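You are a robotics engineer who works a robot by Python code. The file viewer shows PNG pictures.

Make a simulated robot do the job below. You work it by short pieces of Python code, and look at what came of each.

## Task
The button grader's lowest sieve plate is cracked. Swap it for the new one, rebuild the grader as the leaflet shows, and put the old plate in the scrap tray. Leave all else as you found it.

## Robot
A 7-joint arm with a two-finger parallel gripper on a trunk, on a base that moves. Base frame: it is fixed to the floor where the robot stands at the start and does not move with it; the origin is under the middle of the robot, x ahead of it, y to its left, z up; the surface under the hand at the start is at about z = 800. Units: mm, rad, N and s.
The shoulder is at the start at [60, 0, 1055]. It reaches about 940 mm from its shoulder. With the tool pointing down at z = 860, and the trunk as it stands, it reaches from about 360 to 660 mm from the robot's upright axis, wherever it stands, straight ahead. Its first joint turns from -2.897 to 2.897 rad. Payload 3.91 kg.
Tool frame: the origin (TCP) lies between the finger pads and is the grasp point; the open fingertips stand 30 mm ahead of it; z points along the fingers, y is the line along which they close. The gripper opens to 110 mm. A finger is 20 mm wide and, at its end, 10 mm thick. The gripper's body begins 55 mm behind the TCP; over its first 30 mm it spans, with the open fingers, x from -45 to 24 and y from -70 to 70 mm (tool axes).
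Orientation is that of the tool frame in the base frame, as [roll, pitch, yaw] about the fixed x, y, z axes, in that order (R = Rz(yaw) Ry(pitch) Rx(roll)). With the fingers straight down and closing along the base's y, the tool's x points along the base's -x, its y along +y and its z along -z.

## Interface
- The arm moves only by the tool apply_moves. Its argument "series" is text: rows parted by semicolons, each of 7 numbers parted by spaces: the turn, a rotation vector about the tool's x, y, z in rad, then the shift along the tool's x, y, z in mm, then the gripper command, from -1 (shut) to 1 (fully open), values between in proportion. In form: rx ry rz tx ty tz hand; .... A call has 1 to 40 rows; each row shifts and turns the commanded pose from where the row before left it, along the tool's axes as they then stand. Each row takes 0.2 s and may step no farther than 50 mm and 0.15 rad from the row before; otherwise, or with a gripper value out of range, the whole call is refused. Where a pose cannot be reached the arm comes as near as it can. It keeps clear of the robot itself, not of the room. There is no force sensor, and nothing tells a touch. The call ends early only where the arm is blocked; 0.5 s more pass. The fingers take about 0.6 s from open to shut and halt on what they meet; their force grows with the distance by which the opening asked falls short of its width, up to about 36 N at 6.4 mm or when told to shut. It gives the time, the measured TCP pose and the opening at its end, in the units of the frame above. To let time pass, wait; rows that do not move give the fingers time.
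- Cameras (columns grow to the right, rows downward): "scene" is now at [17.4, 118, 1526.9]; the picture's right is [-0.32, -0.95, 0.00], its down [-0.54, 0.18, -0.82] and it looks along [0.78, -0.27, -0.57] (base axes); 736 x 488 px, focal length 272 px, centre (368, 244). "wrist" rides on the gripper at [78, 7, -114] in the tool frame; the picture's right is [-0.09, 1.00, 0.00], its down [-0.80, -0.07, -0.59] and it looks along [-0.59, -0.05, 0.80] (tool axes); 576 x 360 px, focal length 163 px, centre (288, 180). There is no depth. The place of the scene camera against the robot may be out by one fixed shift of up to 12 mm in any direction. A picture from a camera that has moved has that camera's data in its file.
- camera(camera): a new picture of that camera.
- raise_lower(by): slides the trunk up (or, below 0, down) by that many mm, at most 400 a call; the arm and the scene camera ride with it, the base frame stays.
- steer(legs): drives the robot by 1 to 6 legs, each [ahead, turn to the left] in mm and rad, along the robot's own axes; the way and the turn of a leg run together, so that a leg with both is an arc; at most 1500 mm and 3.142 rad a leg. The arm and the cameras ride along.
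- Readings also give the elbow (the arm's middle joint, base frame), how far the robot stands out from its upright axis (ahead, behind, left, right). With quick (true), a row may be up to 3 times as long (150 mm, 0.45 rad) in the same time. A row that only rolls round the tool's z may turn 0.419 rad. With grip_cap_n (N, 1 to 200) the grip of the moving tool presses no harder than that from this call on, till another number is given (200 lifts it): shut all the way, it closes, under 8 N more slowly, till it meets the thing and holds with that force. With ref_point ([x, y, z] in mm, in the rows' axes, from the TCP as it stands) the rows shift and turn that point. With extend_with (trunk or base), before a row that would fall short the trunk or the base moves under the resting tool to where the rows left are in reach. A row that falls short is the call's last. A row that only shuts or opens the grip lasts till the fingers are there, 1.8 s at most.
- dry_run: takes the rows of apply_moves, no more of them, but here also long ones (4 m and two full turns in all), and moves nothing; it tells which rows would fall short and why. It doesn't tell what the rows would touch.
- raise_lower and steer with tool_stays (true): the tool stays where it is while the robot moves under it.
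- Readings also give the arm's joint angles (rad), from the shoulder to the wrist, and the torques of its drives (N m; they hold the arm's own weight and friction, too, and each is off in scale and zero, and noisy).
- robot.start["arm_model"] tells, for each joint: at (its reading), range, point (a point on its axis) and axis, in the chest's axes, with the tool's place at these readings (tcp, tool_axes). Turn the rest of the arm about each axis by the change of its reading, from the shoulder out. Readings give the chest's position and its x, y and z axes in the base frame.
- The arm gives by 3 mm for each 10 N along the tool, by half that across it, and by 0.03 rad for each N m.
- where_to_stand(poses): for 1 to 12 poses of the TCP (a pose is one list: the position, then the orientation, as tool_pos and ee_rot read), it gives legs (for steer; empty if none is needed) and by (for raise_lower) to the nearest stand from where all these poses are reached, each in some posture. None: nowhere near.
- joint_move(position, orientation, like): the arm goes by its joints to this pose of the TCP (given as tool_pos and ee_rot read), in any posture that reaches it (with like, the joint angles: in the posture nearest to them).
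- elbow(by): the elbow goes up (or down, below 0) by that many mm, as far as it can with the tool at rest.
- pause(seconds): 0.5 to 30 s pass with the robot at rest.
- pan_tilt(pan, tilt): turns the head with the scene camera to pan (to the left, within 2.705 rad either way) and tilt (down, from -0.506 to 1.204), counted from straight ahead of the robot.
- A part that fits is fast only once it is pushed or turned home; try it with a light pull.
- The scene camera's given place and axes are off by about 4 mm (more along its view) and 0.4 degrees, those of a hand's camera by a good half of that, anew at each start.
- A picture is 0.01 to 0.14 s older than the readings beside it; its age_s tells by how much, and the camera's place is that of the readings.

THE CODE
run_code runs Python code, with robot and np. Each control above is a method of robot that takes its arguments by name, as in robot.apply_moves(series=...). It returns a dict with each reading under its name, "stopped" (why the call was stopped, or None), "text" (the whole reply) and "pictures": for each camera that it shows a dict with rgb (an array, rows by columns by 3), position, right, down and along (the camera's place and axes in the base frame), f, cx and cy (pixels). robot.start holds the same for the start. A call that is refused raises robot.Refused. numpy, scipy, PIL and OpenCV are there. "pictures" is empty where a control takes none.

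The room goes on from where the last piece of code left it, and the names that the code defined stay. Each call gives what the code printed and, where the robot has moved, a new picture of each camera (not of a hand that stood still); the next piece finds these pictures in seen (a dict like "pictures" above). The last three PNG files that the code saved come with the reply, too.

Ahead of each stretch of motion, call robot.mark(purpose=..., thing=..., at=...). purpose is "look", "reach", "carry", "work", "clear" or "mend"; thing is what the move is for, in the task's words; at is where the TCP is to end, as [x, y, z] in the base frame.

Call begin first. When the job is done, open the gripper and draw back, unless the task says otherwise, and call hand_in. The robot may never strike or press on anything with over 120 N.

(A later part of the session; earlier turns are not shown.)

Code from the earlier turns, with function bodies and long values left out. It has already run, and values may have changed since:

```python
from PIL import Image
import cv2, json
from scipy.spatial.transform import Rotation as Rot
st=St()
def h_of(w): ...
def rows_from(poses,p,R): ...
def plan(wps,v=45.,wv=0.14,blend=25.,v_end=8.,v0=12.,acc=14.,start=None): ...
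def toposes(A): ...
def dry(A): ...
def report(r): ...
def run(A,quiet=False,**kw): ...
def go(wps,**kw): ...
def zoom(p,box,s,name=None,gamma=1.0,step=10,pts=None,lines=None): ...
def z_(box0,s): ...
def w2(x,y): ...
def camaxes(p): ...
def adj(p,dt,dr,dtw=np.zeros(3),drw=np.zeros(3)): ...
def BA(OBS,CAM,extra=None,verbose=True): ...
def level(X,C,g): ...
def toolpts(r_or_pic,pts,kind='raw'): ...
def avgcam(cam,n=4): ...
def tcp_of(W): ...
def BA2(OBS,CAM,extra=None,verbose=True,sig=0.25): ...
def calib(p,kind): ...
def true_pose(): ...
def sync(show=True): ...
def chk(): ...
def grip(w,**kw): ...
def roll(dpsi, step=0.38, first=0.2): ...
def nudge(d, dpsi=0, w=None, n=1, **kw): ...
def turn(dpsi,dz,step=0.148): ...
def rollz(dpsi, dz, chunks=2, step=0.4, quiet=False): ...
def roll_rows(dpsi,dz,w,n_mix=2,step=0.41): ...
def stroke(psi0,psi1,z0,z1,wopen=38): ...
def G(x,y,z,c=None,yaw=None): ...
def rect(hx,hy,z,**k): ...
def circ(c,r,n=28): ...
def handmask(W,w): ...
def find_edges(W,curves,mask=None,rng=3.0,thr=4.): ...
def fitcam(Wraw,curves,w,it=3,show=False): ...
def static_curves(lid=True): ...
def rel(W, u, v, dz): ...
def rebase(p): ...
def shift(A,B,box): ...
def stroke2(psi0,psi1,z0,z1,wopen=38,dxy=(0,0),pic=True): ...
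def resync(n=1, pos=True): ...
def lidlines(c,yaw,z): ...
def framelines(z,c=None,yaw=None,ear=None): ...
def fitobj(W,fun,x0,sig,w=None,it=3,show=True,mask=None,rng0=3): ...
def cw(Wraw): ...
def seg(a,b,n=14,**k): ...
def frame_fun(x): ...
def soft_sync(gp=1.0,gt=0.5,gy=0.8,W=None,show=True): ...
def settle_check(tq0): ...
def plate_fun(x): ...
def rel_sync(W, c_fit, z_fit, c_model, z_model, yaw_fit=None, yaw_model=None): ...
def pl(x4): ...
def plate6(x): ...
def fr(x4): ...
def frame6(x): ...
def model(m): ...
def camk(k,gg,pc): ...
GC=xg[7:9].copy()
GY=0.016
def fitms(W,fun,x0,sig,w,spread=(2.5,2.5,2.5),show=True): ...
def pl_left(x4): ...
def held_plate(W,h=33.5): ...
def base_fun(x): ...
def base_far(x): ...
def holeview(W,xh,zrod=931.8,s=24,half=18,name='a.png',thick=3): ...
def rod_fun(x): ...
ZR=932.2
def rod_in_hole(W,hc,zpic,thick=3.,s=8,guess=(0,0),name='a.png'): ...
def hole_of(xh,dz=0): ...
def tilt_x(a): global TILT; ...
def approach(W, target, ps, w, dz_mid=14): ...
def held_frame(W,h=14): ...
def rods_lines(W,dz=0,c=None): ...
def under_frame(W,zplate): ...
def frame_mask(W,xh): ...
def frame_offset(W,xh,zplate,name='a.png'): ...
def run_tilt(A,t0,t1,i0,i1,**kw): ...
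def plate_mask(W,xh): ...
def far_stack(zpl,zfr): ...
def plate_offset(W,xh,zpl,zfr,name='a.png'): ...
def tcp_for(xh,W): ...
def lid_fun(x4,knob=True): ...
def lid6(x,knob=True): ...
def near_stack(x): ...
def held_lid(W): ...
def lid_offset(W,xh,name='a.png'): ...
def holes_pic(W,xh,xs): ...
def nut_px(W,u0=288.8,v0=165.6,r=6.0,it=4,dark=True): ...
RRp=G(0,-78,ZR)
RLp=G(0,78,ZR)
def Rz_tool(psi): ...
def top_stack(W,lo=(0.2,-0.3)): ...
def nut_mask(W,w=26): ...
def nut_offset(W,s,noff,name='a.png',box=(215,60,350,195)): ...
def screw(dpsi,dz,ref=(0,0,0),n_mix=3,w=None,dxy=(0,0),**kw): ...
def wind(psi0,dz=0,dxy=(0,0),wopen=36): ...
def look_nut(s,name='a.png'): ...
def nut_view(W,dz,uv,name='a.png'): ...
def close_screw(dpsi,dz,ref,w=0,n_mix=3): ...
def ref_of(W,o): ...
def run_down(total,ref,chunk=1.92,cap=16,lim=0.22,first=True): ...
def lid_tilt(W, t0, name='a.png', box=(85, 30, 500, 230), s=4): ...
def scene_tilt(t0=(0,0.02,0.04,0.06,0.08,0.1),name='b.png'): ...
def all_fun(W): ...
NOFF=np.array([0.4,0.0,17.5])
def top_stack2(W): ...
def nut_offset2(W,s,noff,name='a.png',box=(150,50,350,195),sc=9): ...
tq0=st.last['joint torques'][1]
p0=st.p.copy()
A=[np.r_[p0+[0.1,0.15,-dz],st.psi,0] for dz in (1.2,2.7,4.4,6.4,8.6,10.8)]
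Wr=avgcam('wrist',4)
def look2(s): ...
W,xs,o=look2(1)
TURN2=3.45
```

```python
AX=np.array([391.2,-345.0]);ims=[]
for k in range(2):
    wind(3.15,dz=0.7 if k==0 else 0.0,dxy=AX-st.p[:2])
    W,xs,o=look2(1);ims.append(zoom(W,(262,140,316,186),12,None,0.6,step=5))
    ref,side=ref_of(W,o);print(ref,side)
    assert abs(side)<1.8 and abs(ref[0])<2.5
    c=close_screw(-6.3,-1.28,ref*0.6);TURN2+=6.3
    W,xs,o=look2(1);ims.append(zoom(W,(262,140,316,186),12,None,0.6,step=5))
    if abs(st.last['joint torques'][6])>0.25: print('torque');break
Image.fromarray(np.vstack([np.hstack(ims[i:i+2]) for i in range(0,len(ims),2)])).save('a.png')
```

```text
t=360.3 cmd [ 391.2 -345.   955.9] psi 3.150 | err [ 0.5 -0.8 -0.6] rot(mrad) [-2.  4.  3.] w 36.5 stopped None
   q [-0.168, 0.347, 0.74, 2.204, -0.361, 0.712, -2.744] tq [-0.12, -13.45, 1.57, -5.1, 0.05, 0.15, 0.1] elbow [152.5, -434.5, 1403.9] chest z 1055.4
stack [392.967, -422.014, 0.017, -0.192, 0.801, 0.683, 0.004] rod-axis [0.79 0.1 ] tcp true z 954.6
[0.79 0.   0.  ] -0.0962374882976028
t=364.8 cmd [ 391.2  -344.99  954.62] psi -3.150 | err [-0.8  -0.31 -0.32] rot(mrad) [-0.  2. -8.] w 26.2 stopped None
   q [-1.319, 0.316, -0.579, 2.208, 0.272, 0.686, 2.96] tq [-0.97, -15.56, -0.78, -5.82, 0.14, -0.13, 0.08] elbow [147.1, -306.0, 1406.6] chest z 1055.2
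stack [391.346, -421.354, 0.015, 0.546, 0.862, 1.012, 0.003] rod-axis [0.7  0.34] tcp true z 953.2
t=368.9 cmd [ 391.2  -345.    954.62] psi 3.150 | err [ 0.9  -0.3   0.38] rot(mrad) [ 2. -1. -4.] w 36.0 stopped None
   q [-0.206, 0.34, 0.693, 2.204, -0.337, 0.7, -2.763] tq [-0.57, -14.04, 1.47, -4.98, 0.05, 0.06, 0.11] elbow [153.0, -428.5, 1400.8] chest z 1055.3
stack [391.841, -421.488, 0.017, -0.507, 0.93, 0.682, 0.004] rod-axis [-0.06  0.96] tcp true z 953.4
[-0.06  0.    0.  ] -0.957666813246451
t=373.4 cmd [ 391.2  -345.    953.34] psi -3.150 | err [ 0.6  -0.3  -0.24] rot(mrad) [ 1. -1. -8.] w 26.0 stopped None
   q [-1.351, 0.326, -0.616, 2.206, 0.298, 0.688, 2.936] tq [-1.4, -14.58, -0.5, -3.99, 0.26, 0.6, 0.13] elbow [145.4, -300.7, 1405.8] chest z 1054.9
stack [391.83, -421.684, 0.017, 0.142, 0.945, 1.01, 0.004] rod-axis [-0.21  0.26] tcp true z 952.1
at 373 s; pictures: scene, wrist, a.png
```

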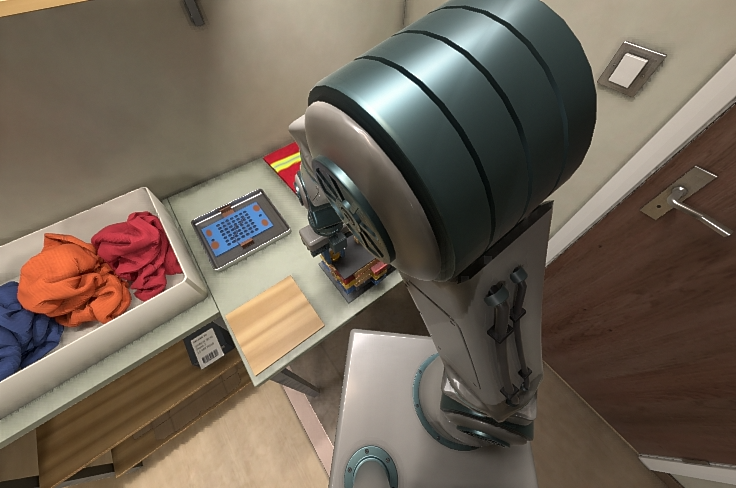

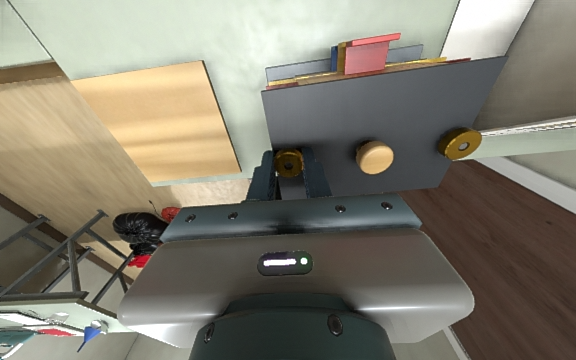

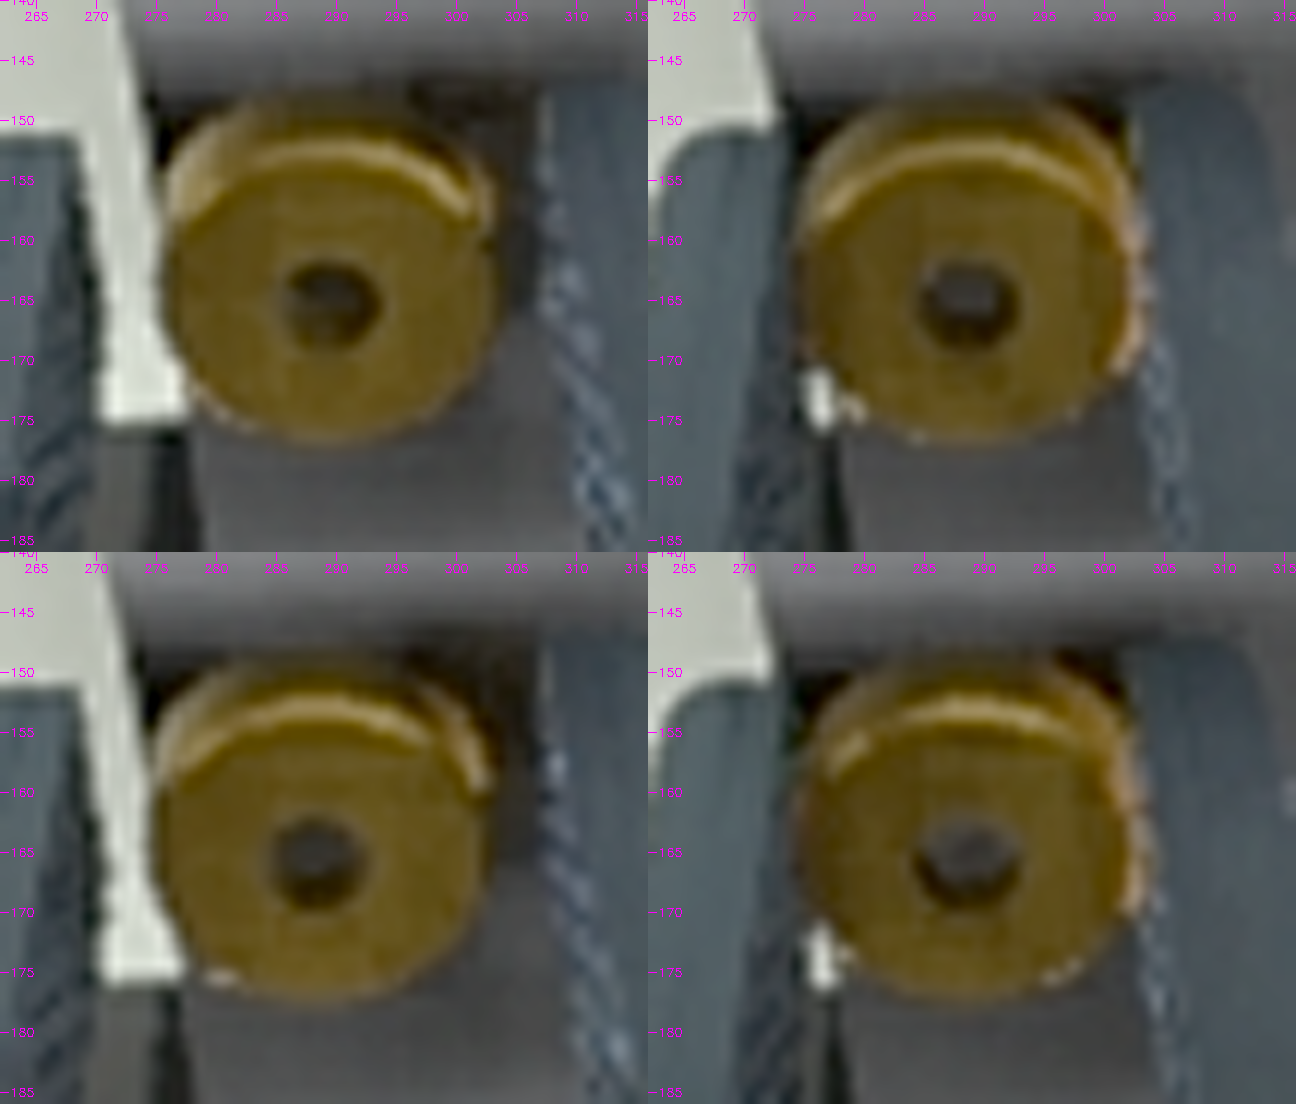

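```python
def run_down(chunks,ref,cap=16,lim=0.22,first=True,pitch=0.2):
    done=0;ref=np.array(ref,float)
    for dp in chunks:
        dz=dp*pitch
        if dp<=0.149: rows=['0 0 %.5f 0 0 %.3f -1'%(dp,dz)]
        else:
            n=int(np.ceil((dp-0.148)/0.415));rows=['0 0 0.148 0 0 %.3f -1'%dz]+['0 0 %.5f 0 0 0 -1'%((dp-0.148)/n)]*n
        if first: rows=['0 0 0 0 0 0 -1']+rows;first=False
        kw=dict(ref_point=ref.tolist()) if np.any(ref) else {}
        r=robot.apply_moves(series=';'.join(rows),grip_cap_n=cap,**kw)
        c=st.p+st.R@ref+st.R[:,2]*dz
        st.R=st.R@Rot.from_euler('z',dp).as_matrix();st.psi-=dp;st.p=c-st.R@ref;st.w=0;st.last=r;done+=dp
        report(r)
        if r['stopped']: print(r['text']);return 'stopped',done
        if abs(r['joint torques'][6])>lim: return 'tight',done
    return 'free',done
AX=np.array([391.2,-344.7])
wind(3.15,dz=0.0,dxy=AX-st.p[:2])
W,xs,o=look2(1);ims=[zoom(W,(262,140,316,186),14,None,0.6,step=5)]
ref,side=ref_of(W,o);print(ref,side);ref=ref*0.6
assert abs(side)<1.8 and abs(ref[0])<2.5
res,dn=run_down([4.3,2.0],ref);TURN2+=dn;print(res,TURN2)
W,xs,o=look2(1);ims.append(zoom(W,(262,140,316,186),14,None,0.6,step=5))
Image.fromarray(np.hstack(ims)).save('a.png')
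```

```text
t=377.7 cmd [ 391.2  -344.7   953.34] psi 3.150 | err [ 0.   -0.7  -0.44] rot(mrad) [ 5. -5. -3.] w 36.0 stopped None
   q [-0.216, 0.333, 0.675, 2.21, -0.325, 0.689, -2.775] tq [0.35, -14.49, 1.7, -4.97, 0.04, 0.21, 0.08] elbow [153.0, -427.1, 1402.5] chest z 1054.5
stack [392.571, -421.354, 0.019, 0.256, 0.71, 0.705, 0.006] rod-axis [0.65 0.45] tcp true z 951.9
[0.65 0.   0.  ] -0.4470869177294223
t=381.4 cmd [ 391.75 -345.06  952.48] psi -1.150 | err [ 0.45  0.16 -0.68] rot(mrad) [ 4.  3. -5.] w 25.6 stopped None
   q [-0.986, 0.283, -0.201, 2.204, 0.098, 0.665, 1.124] tq [-0.92, -15.83, 0.04, -6.01, 0.33, -1.19, 0.09] elbow [146.6, -341.0, 1412.7] chest z 1055.2
t=383.2 cmd [ 391.2  -344.69  952.08] psi -3.150 | err [ 1.5  -0.51 -0.38] rot(mrad) [ 2. -2. -7.] w 25.6 stopped None
   q [-1.374, 0.333, -0.644, 2.208, 0.318, 0.686, 2.916] tq [-0.3, -14.4, -0.29, -4.16, 0.3, 0.76, 0.04] elbow [145.6, -301.6, 1407.4] chest z 1056.2
free 22.35
stack [393.175, -422.015, 0.016, 0.211, 0.871, 0.76, 0.002] rod-axis [0.   0.25] tcp true z 951.2
at 383 s; pictures: scene, wrist, a.png
```

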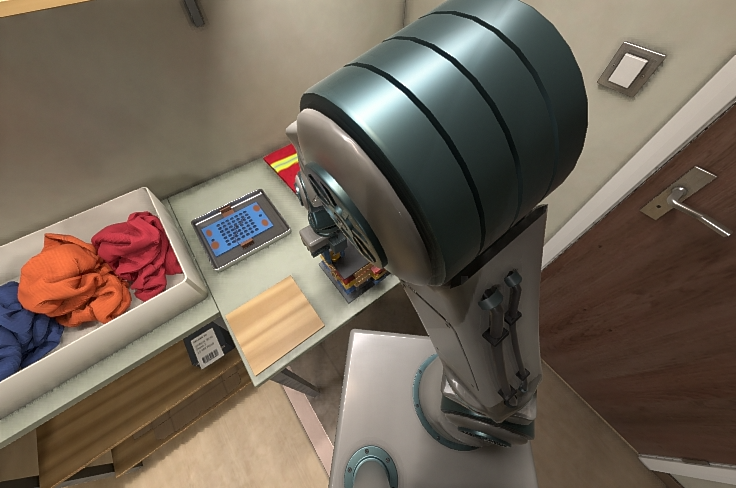

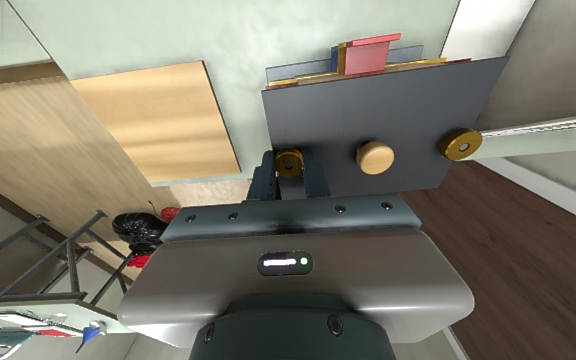

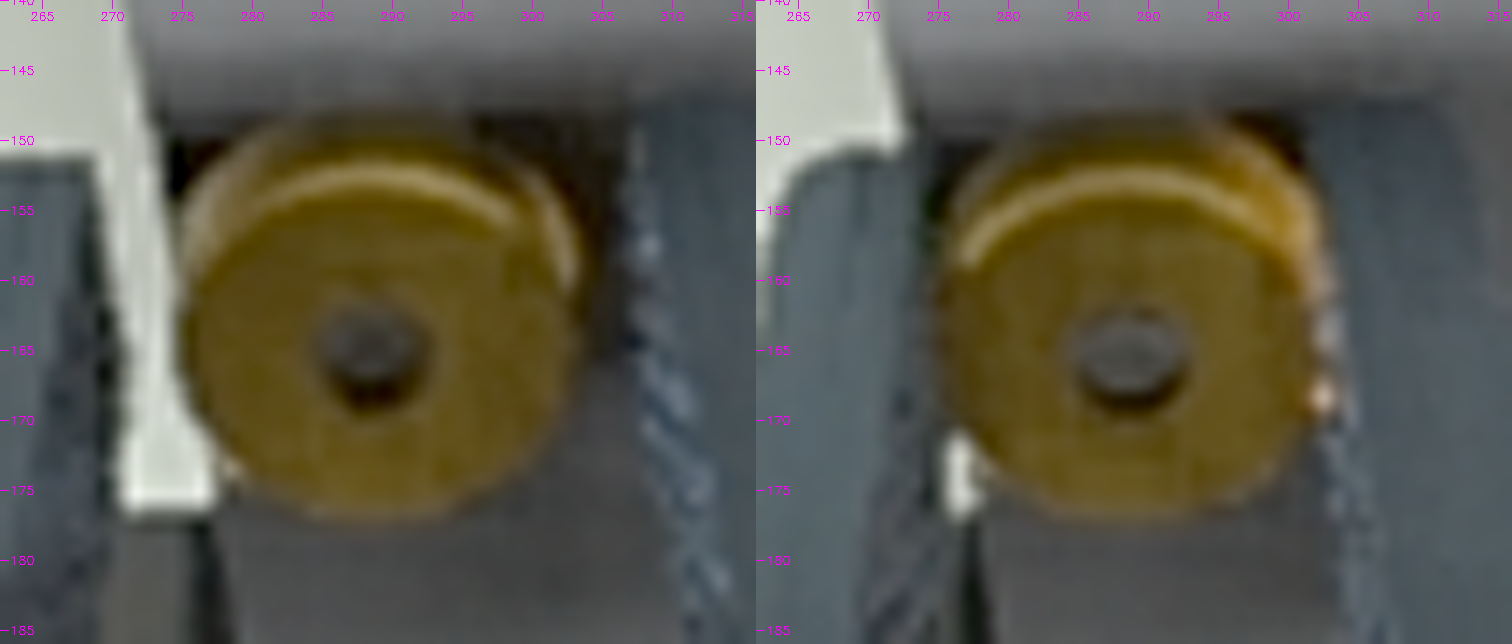

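```python
wind(3.15,dz=0.0,dxy=AX-st.p[:2])
W,xs,o=look2(1);ims=[zoom(W,(262,140,316,186),14,None,0.6,step=5)]
ref,side=ref_of(W,o);print(ref,side);ref=ref*0.6
assert abs(side)<1.8 and abs(ref[0])<2.5
res,dn=run_down([1.8]+[0.75]*4,ref,cap=18,lim=0.2);TURN2+=dn;print(res,TURN2)
W,xs,o=look2(1);ims.append(zoom(W,(262,140,316,186),14,None,0.6,step=5))
Image.fromarray(np.hstack(ims)).save('a.png')
```

```text
t=387.3 cmd [ 391.2  -344.7   952.08] psi 3.150 | err [-1.8   1.1  -0.18] rot(mrad) [-5.  3. -1.] w 35.3 stopped None
   q [-0.237, 0.335, 0.661, 2.211, -0.33, 0.691, -2.77] tq [-0.79, -13.24, 1.42, -4.86, -0.02, -0.2, 0.09] elbow [151.0, -425.0, 1403.7] chest z 1056.0
stack [393.245, -422.158, 0.017, 0.682, 0.929, 0.592, 0.001] rod-axis [ 3.01 -0.17] tcp true z 951.1
[3.01 0.   0.  ] 0.1978960676991708
t=389.5 cmd [ 393.4  -342.92  951.72] psi 1.350 | err [-1.   -0.58  0.28] rot(mrad) [1. 1. 7.] w 25.3 stopped None
   q [-0.569, 0.288, 0.276, 2.204, -0.124, 0.665, -1.169] tq [-0.82, -12.86, 0.6, -4.98, 0.07, -0.31, 0.1] elbow [151.1, -387.4, 1407.9] chest z 1055.6
t=390.6 cmd [ 394.5  -343.67  951.57] psi 0.600 | err [-0.7  -0.23 -0.27] rot(mrad) [ 1.  1. 10.] w 25.3 stopped None
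   q [-0.695, 0.283, 0.133, 2.199, -0.059, 0.663, -0.485] tq [-0.36, -13.16, 0.42, -5.54, 0.24, -0.56, 0.22] elbow [147.2, -373.7, 1410.1] chest z 1055.6
tight 24.900000000000002
stack [392.848, -422.281, 0.016, 0.392, 1.306, 0.515, -0.001] rod-axis [-2.23 -1.37] tcp true z 951.3
at 391 s; pictures: scene, wrist, a.png
```

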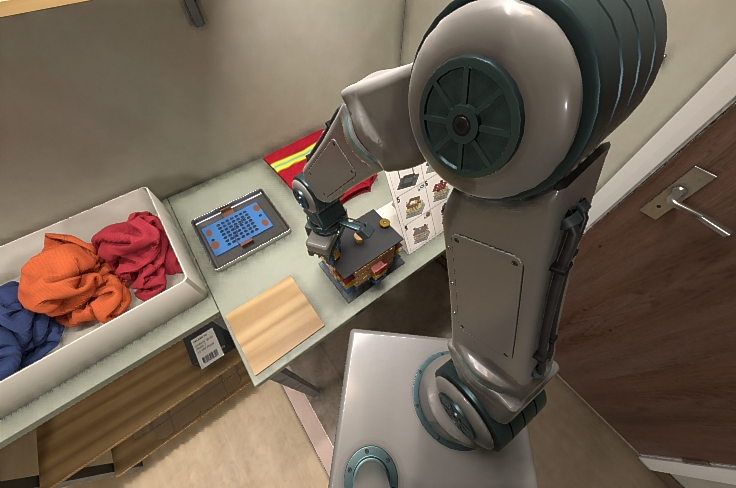

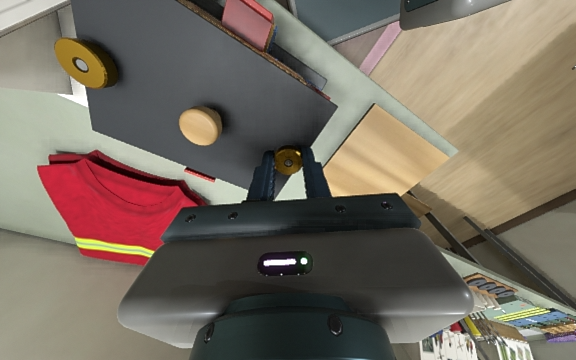

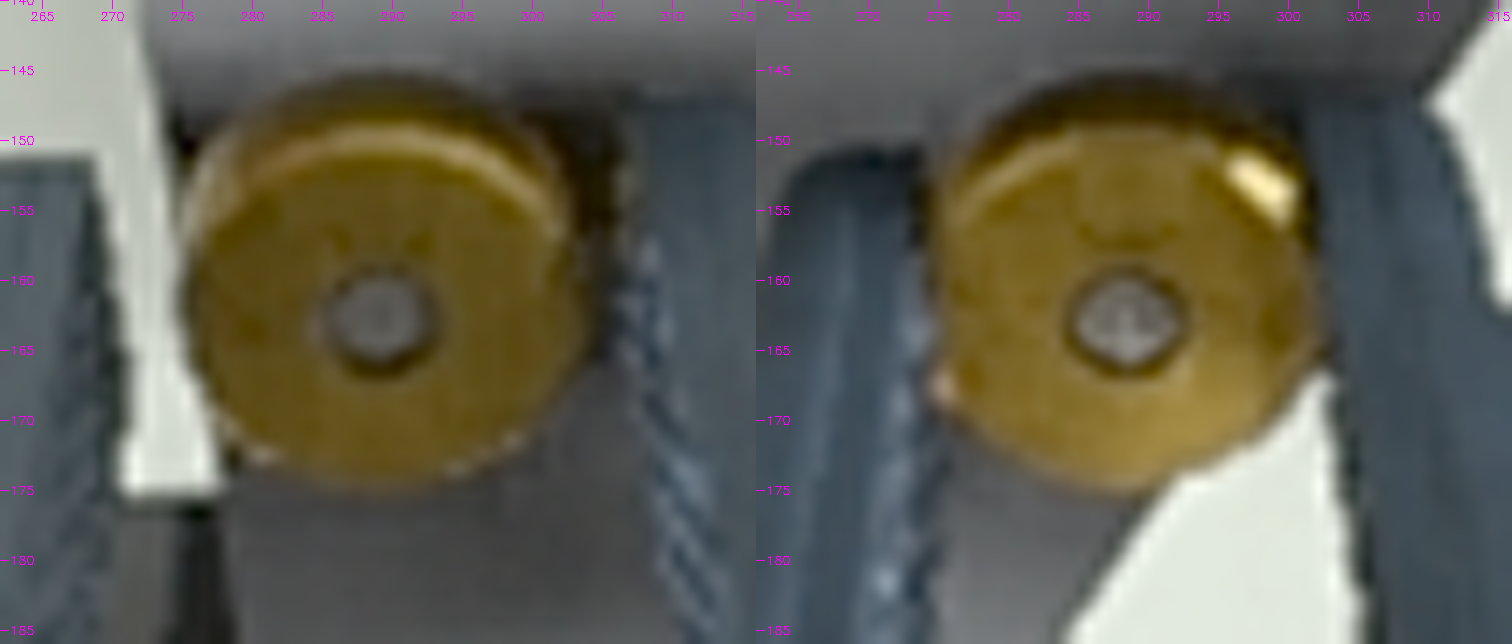

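```python
ref=np.array([2.5,0,0.]);HIST=[]
for k in range(4):
    res,dn=run_down([0.148],ref,cap=30,lim=0.45,first=(k==0),pitch=0.0);TURN2+=dn
    W,xs,o=look2(1);HIST.append((TURN2,st.last['joint torques'][6],xs[2]))
    if res!='free' or abs(xs[2]-GY)>0.012: break
print(HIST)
nut_view(W,18,(288.6,163))
```

```text
t=391.4 cmd [ 394.68 -343.98  951.57] psi 0.452 | err [-0.68 -0.12 -0.27] rot(mrad) [1. 5. 9.] w 25.0 stopped None
   q [-0.717, 0.284, 0.106, 2.197, -0.047, 0.665, -0.351] tq [0.2, -13.39, 0.12, -5.91, 0.16, -0.76, 0.25] elbow [151.6, -370.2, 1411.4] chest z 1055.6
stack [393.11, -421.511, 0.014, 0.23, 1.09, -1.278, -0.001] rod-axis [-2.45  0.85] tcp true z 951.4
t=391.9 cmd [ 394.82 -344.33  951.57] psi 0.304 | err [-0.62 -0.07 -0.27] rot(mrad) [ 1.  2. 11.] w 25.0 stopped None
   q [-0.742, 0.283, 0.079, 2.197, -0.035, 0.665, -0.218] tq [0.41, -12.96, 0.77, -5.31, 0.71, -0.4, 0.04] elbow [149.8, -367.2, 1409.6] chest z 1055.6
stack [391.69, -423.003, 0.011, -0.118, 1.946, 0.339, -0.002] rod-axis [-2.61 -0.56] tcp true z 951.5
t=392.4 cmd [ 394.9  -344.69  951.57] psi 0.156 | err [-0.9  -0.71  0.23] rot(mrad) [0. 3. 8.] w 25.0 stopped None
   q [-0.766, 0.284, 0.051, 2.196, -0.021, 0.667, -0.079] tq [-0.46, -13.75, 0.61, -4.95, 0.5, -0.84, 0.04] elbow [152.0, -366.8, 1407.3] chest z 1055.7
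stack [392.656, -422.497, 0.016, -0.565, 0.747, 0.563, 0.0] rod-axis [-2.86 -0.25] tcp true z 951.2
t=392.9 cmd [ 394.93 -345.06  951.57] psi 0.008 | err [-0.83 -0.64  0.23] rot(mrad) [-1.  5. 12.] w 25.0 stopped None
   q [-0.831, 0.283, -0.023, 2.196, 0.01, 0.668, 0.031] tq [0.0, -14.79, 0.56, -5.49, 0.75, -0.6, 0.11] elbow [152.0, -357.2, 1410.1] chest z 1055.5
stack [392.179, -422.214, 0.011, 0.424, 0.626, 0.594, 0.001] rod-axis [-2.79  0.21] tcp true z 951.2
[(25.048000000000002, 0.25, np.float64(0.014432858260013571)), (25.196, 0.04, np.float64(0.010958728316285787)), (25.344, 0.04, np.float64(0.015541499737214897)), (25.492, 0.11, np.float64(0.010796336388772566))]
at 393 s; pictures: scene, wrist, a.png
```

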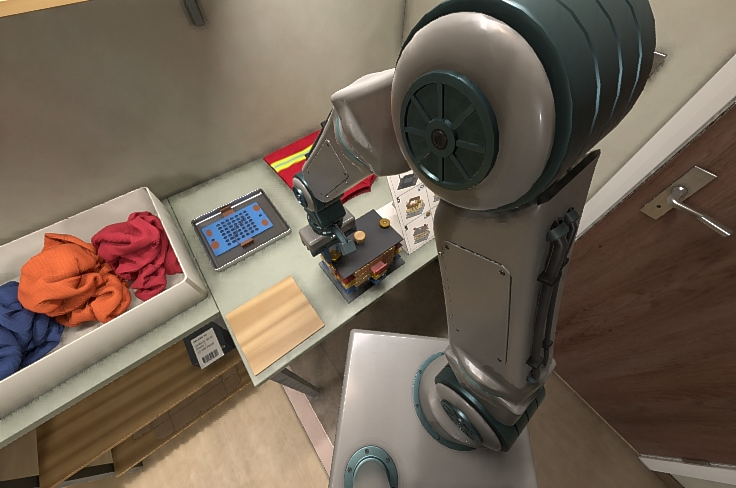

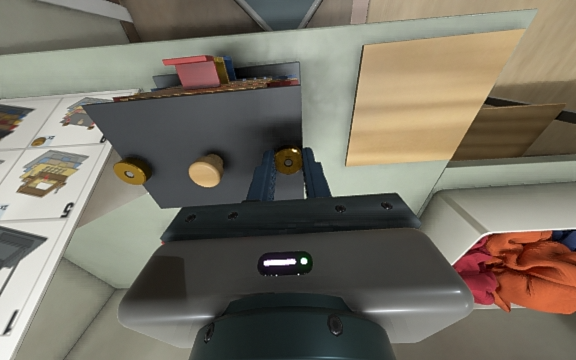

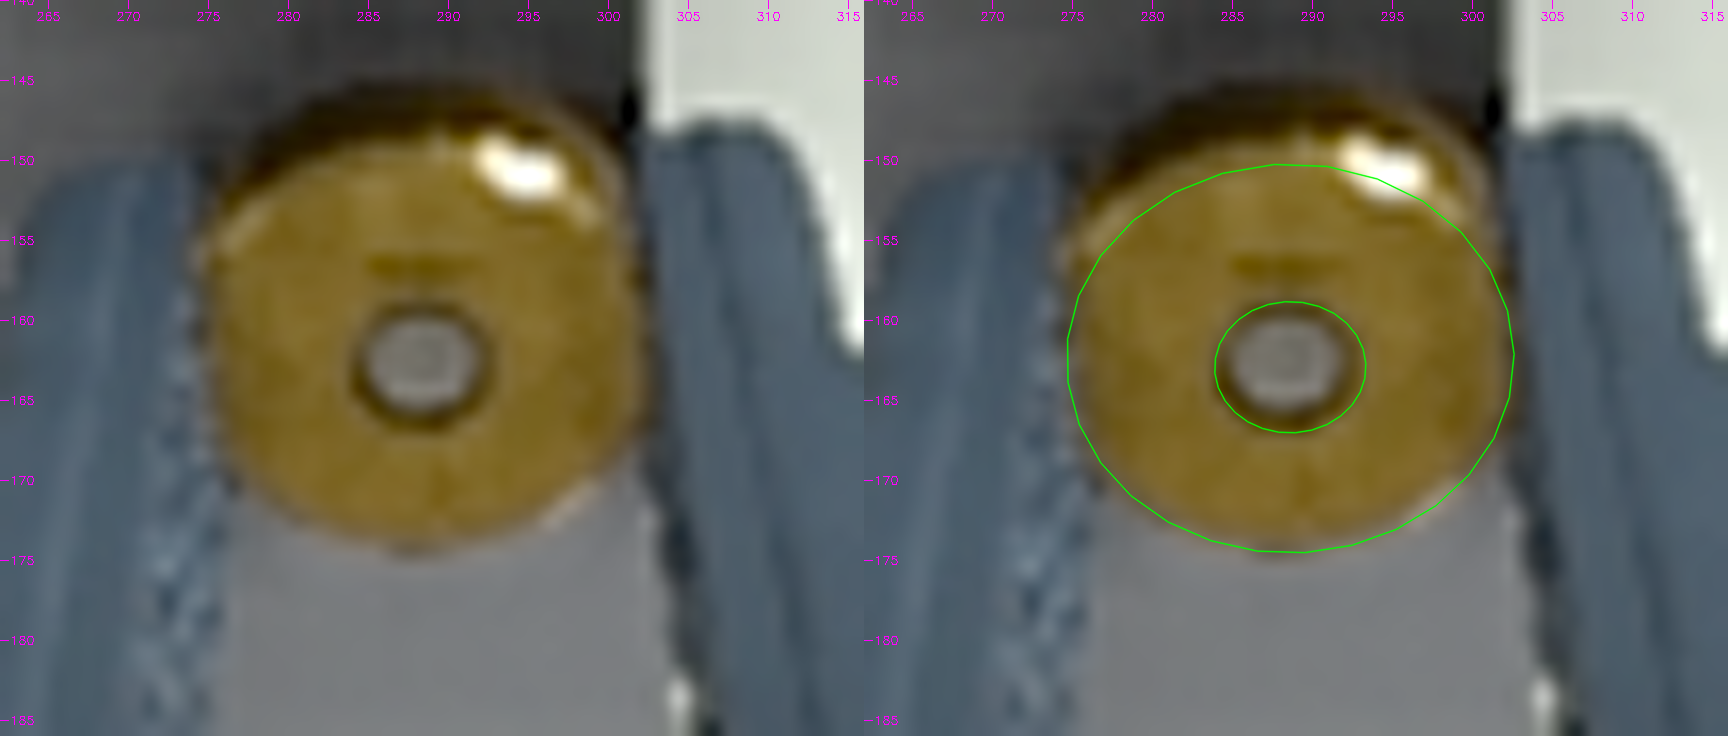

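```python
for k in range(4):
    res,dn=run_down([0.5],ref,cap=30,lim=0.33,first=False,pitch=0.1);TURN2+=dn
    W,xs,o=look2(1);HIST.append((round(TURN2,2),st.last['joint torques'][6],round(float(xs[2]),4)))
    if res!='free' or abs(xs[2]-GY)>0.02: break
print(HIST)
nut_view(W,18,(288.6,163));scene_tilt(t0=(0,0.01))
```

```text
t=393.7 cmd [ 394.64 -346.26  951.52] psi -0.492 | err [-1.24 -0.54  0.28] rot(mrad) [2. 5. 8.] w 25.3 stopped None
   q [-0.909, 0.283, -0.115, 2.197, 0.052, 0.668, 0.49] tq [0.26, -14.95, 0.27, -5.14, 0.72, 0.04, 0.44] elbow [151.4, -350.0, 1410.9] chest z 1055.5
stack [392.199, -422.722, 0.014, -0.141, 0.655, 1.742, 0.007] rod-axis [-2.88  1.37] tcp true z 950.8
[(25.048000000000002, 0.25, np.float64(0.014432858260013571)), (25.196, 0.04, np.float64(0.010958728316285787)), (25.344, 0.04, np.float64(0.015541499737214897)), (25.492, 0.11, np.float64(0.010796336388772566)), (25.99, 0.44, 0.0145)]
scene lid [ 395.72 -422.04    0.02  -10.28   -0.01] lift -1.1
at 394 s; pictures: scene, wrist, a.png, b.png
```

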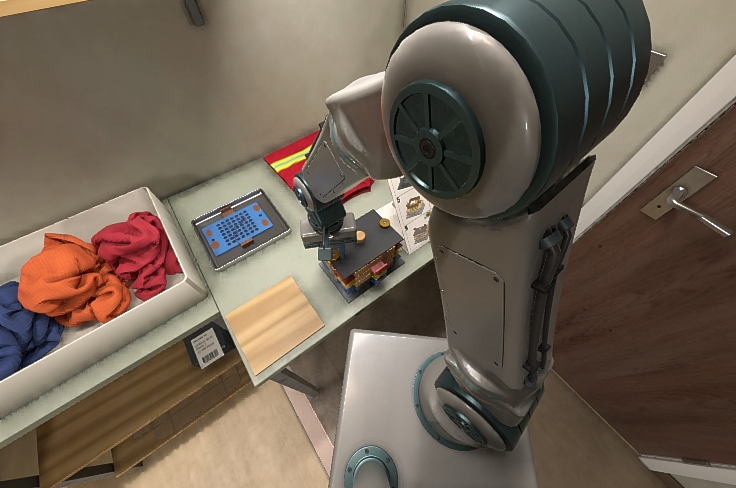

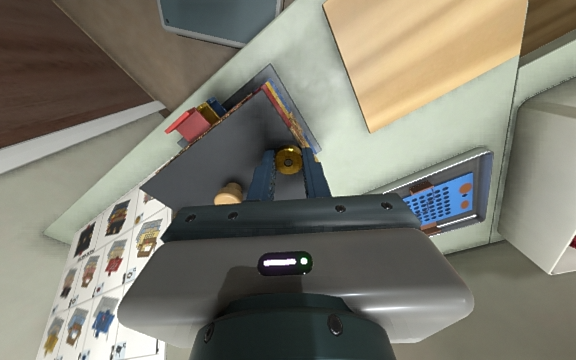

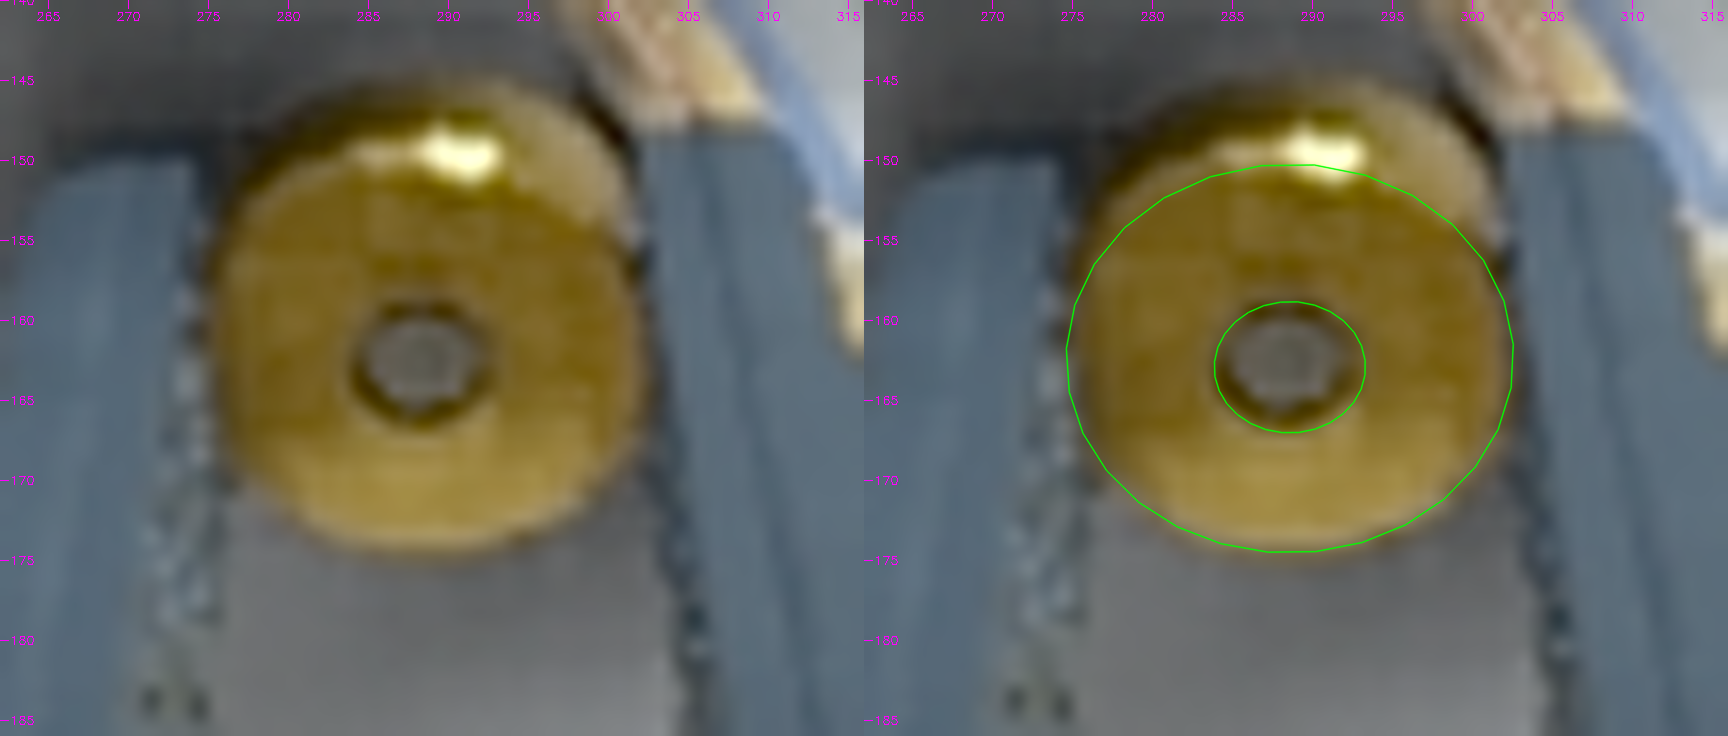

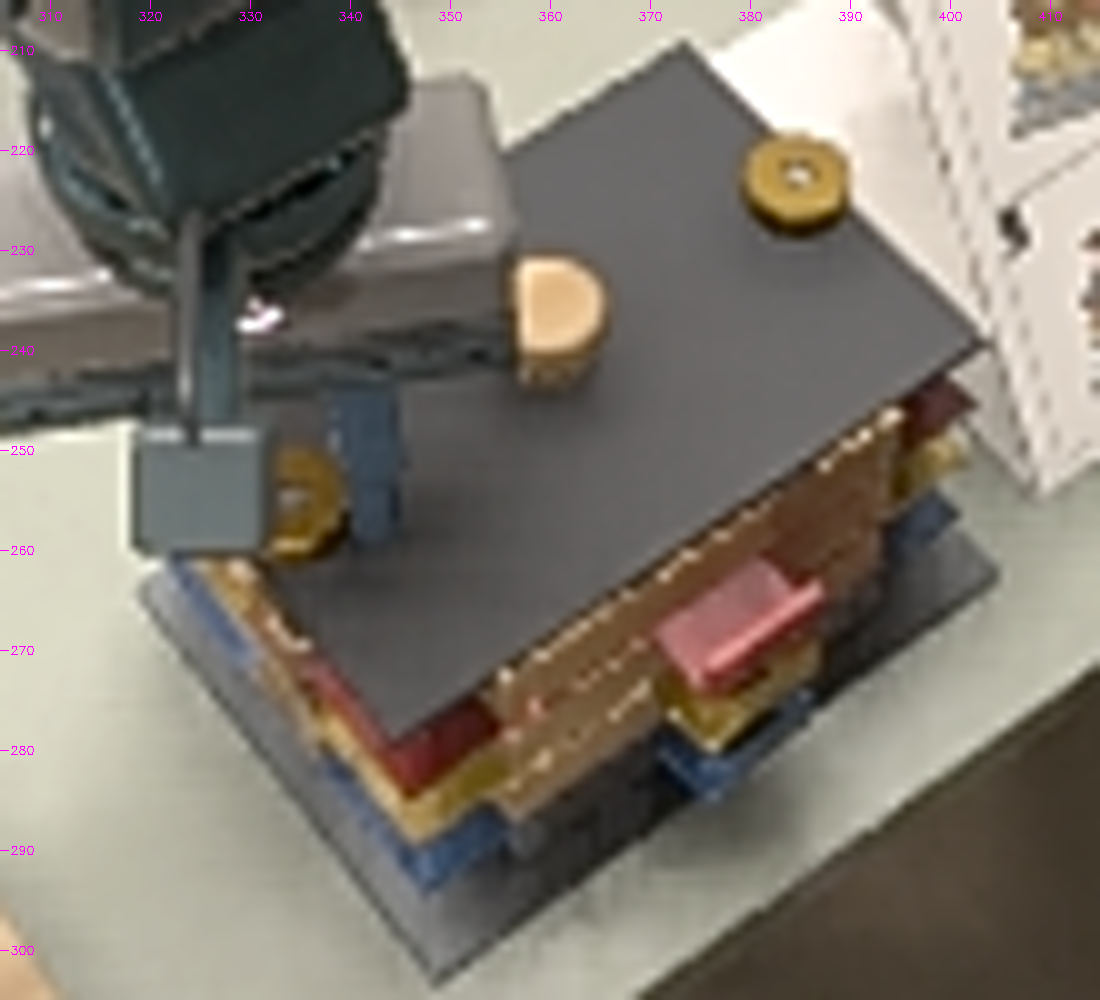

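```python
res,dn=run_down([0.148],ref,cap=200,lim=0.33,first=False,pitch=0.0);TURN2+=dn
W,xs,o=look2(1);HIST.append((round(TURN2,2),st.last['joint torques'][6],round(float(xs[2]),4)))
tq=[avgcam('wrist',1)['rd'].get('joint torques') for _ in range(3)];print(tq)
print(HIST)
nut_view(W,18,(288.6,163))
```

```text
t=394.3 cmd [ 394.44 -346.57  951.52] psi -0.640 | err [-1.24 -0.53  0.28] rot(mrad) [3. 5. 8.] w 25.3 stopped None
   q [-0.932, 0.284, -0.143, 2.197, 0.066, 0.668, 0.625] tq [-0.59, -15.18, -0.27, -5.44, 0.55, 0.36, 0.57] elbow [151.2, -349.2, 1409.3] chest z 1055.5
stack [392.192, -423.317, 0.017, 1.179, 0.784, 1.808, 0.003] rod-axis [-2.55  1.57] tcp true z 950.7
[None, None, None]
[(25.048000000000002, 0.25, np.float64(0.014432858260013571)), (25.196, 0.04, np.float64(0.010958728316285787)), (25.344, 0.04, np.float64(0.015541499737214897)), (25.492, 0.11, np.float64(0.010796336388772566)), (25.99, 0.44, 0.0145), (26.14, 0.57, 0.0171)]
at 394 s; pictures: scene, wrist, a.png
```

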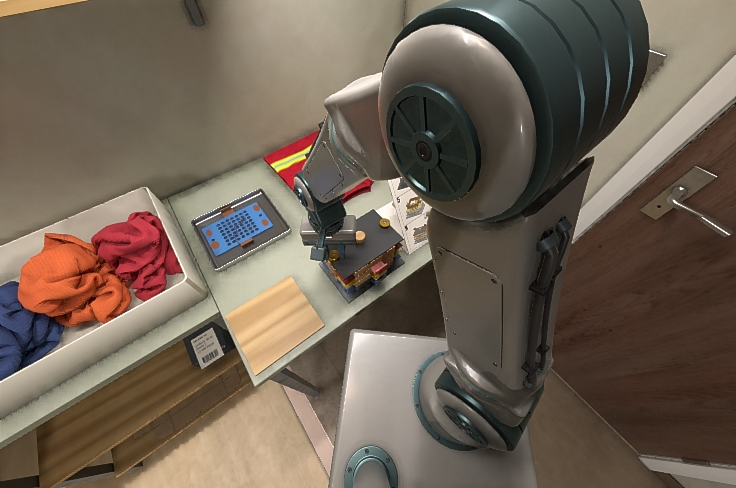

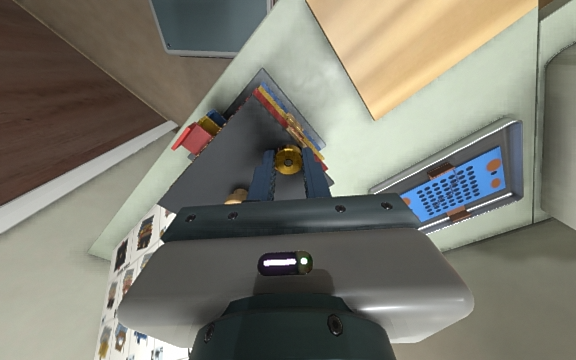

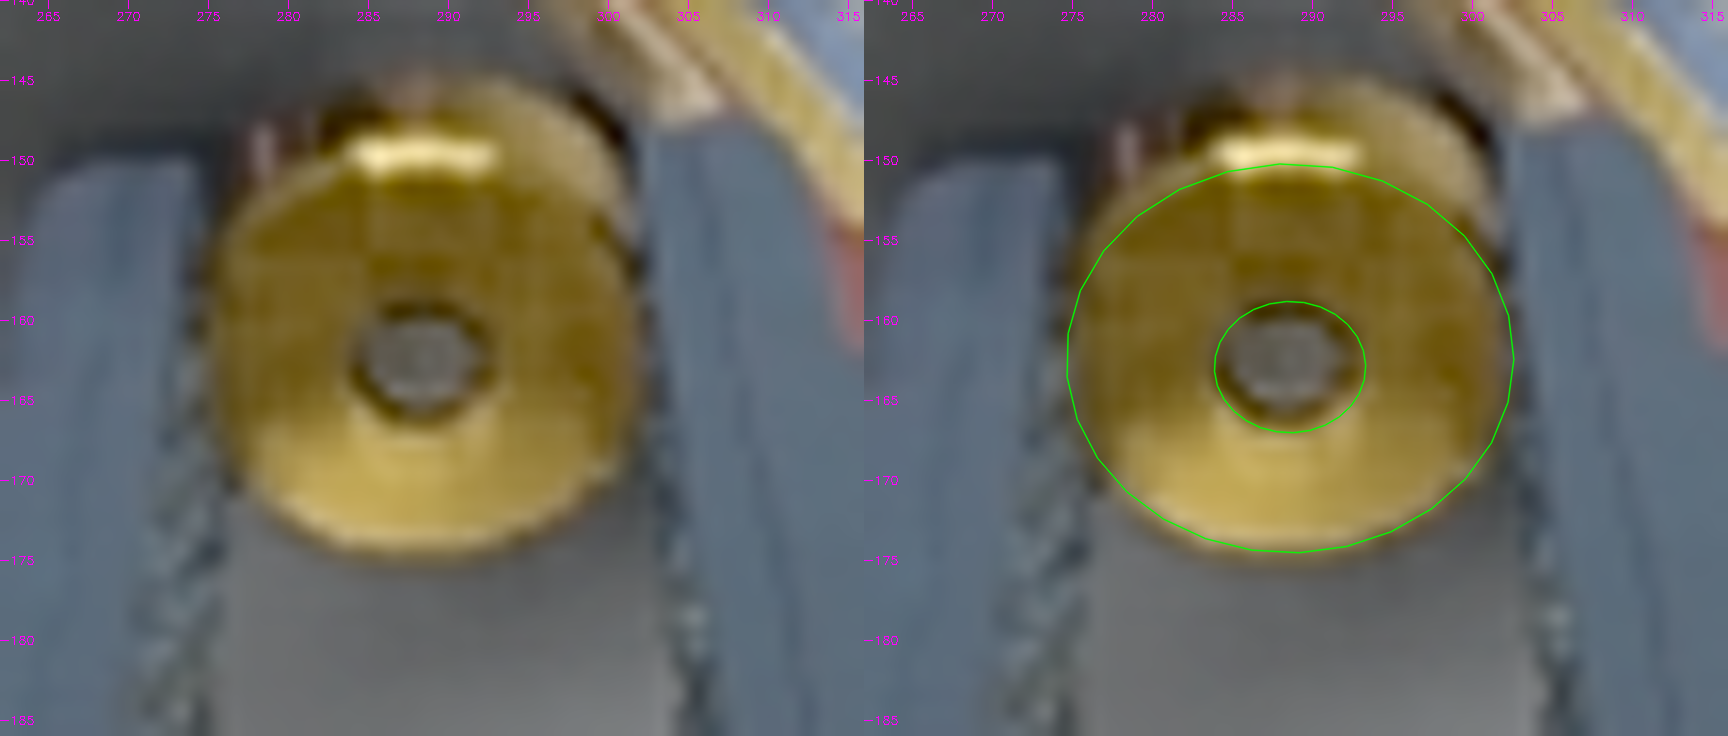

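```python
robot.mark(purpose='clear',thing='second nut',at=[394,-347,984])
grip(39)
print(st.last['joint torques'])
p0=st.p.copy();T=np.array([394.6,-501.5]);ps=-0.2
A1=plan([(p0[0],p0[1],974,st.psi,39,20),(p0[0],p0[1]-20,987,st.psi+0.03,39),(T[0],T[1]+18,987,ps,39),(T[0],T[1],974,ps,39,20),(T[0],T[1],951.6,ps,39,12)],v=36,blend=[6,10,10,6],v_end=4)
print(A1.round(1))
robot.mark(purpose='reach',thing='first nut',at=[RRp[0],RRp[1],951.5])
r=run(A1)
W,xs,o=look2(-1);ref,side=ref_of(W,o);print(ref,side)
nut_view(W,18.5,(288.8,165.6));scene_tilt(t0=(0,0.01))
```

```text
grip -> 39.3 t 394.9 None
[-0.6, -14.81, -0.17, -5.01, 0.05, 0.16, 0.11]
[[ 394.4 -346.6  967.7   -0.6   39. ]
 [ 394.4 -362.7  984.    -0.6   39. ]
 [ 394.5 -395.1  987.    -0.5   39. ]
 [ 394.5 -428.4  987.    -0.4   39. ]
 [ 394.6 -461.7  987.    -0.3   39. ]
 [ 394.6 -488.1  983.4   -0.2   39. ]
 [ 394.6 -500.9  971.8   -0.2   39. ]
 [ 394.6 -501.5  960.4   -0.2   39. ]
 [ 394.6 -501.5  951.6   -0.2   39. ]]
t=397.0 cmd [ 394.6 -501.5  951.6] psi -0.200 | err [ 0.8 -0.8 -0.3] rot(mrad) [  2.  -3. -10.] w 39.3 stopped None
   q [-0.557, 0.328, -0.164, 2.131, 0.089, 0.686, -0.206] tq [0.66, -14.64, 0.07, -3.79, -0.23, 0.24, 0.03] elbow [162.3, -403.9, 1401.7] chest z 1055.7
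stack [392.668, -423.895, 0.017, -0.655, 1.429, 1.906, 0.005] rod-axis [-0.48  0.38] tcp true z 951.8
[0.54 0.   0.  ] 0.272077255660315
scene lid [ 391.03 -420.24    0.02    2.7    -0.01] lift -0.9
at 397 s; pictures: scene, wrist, a.png, b.png
```

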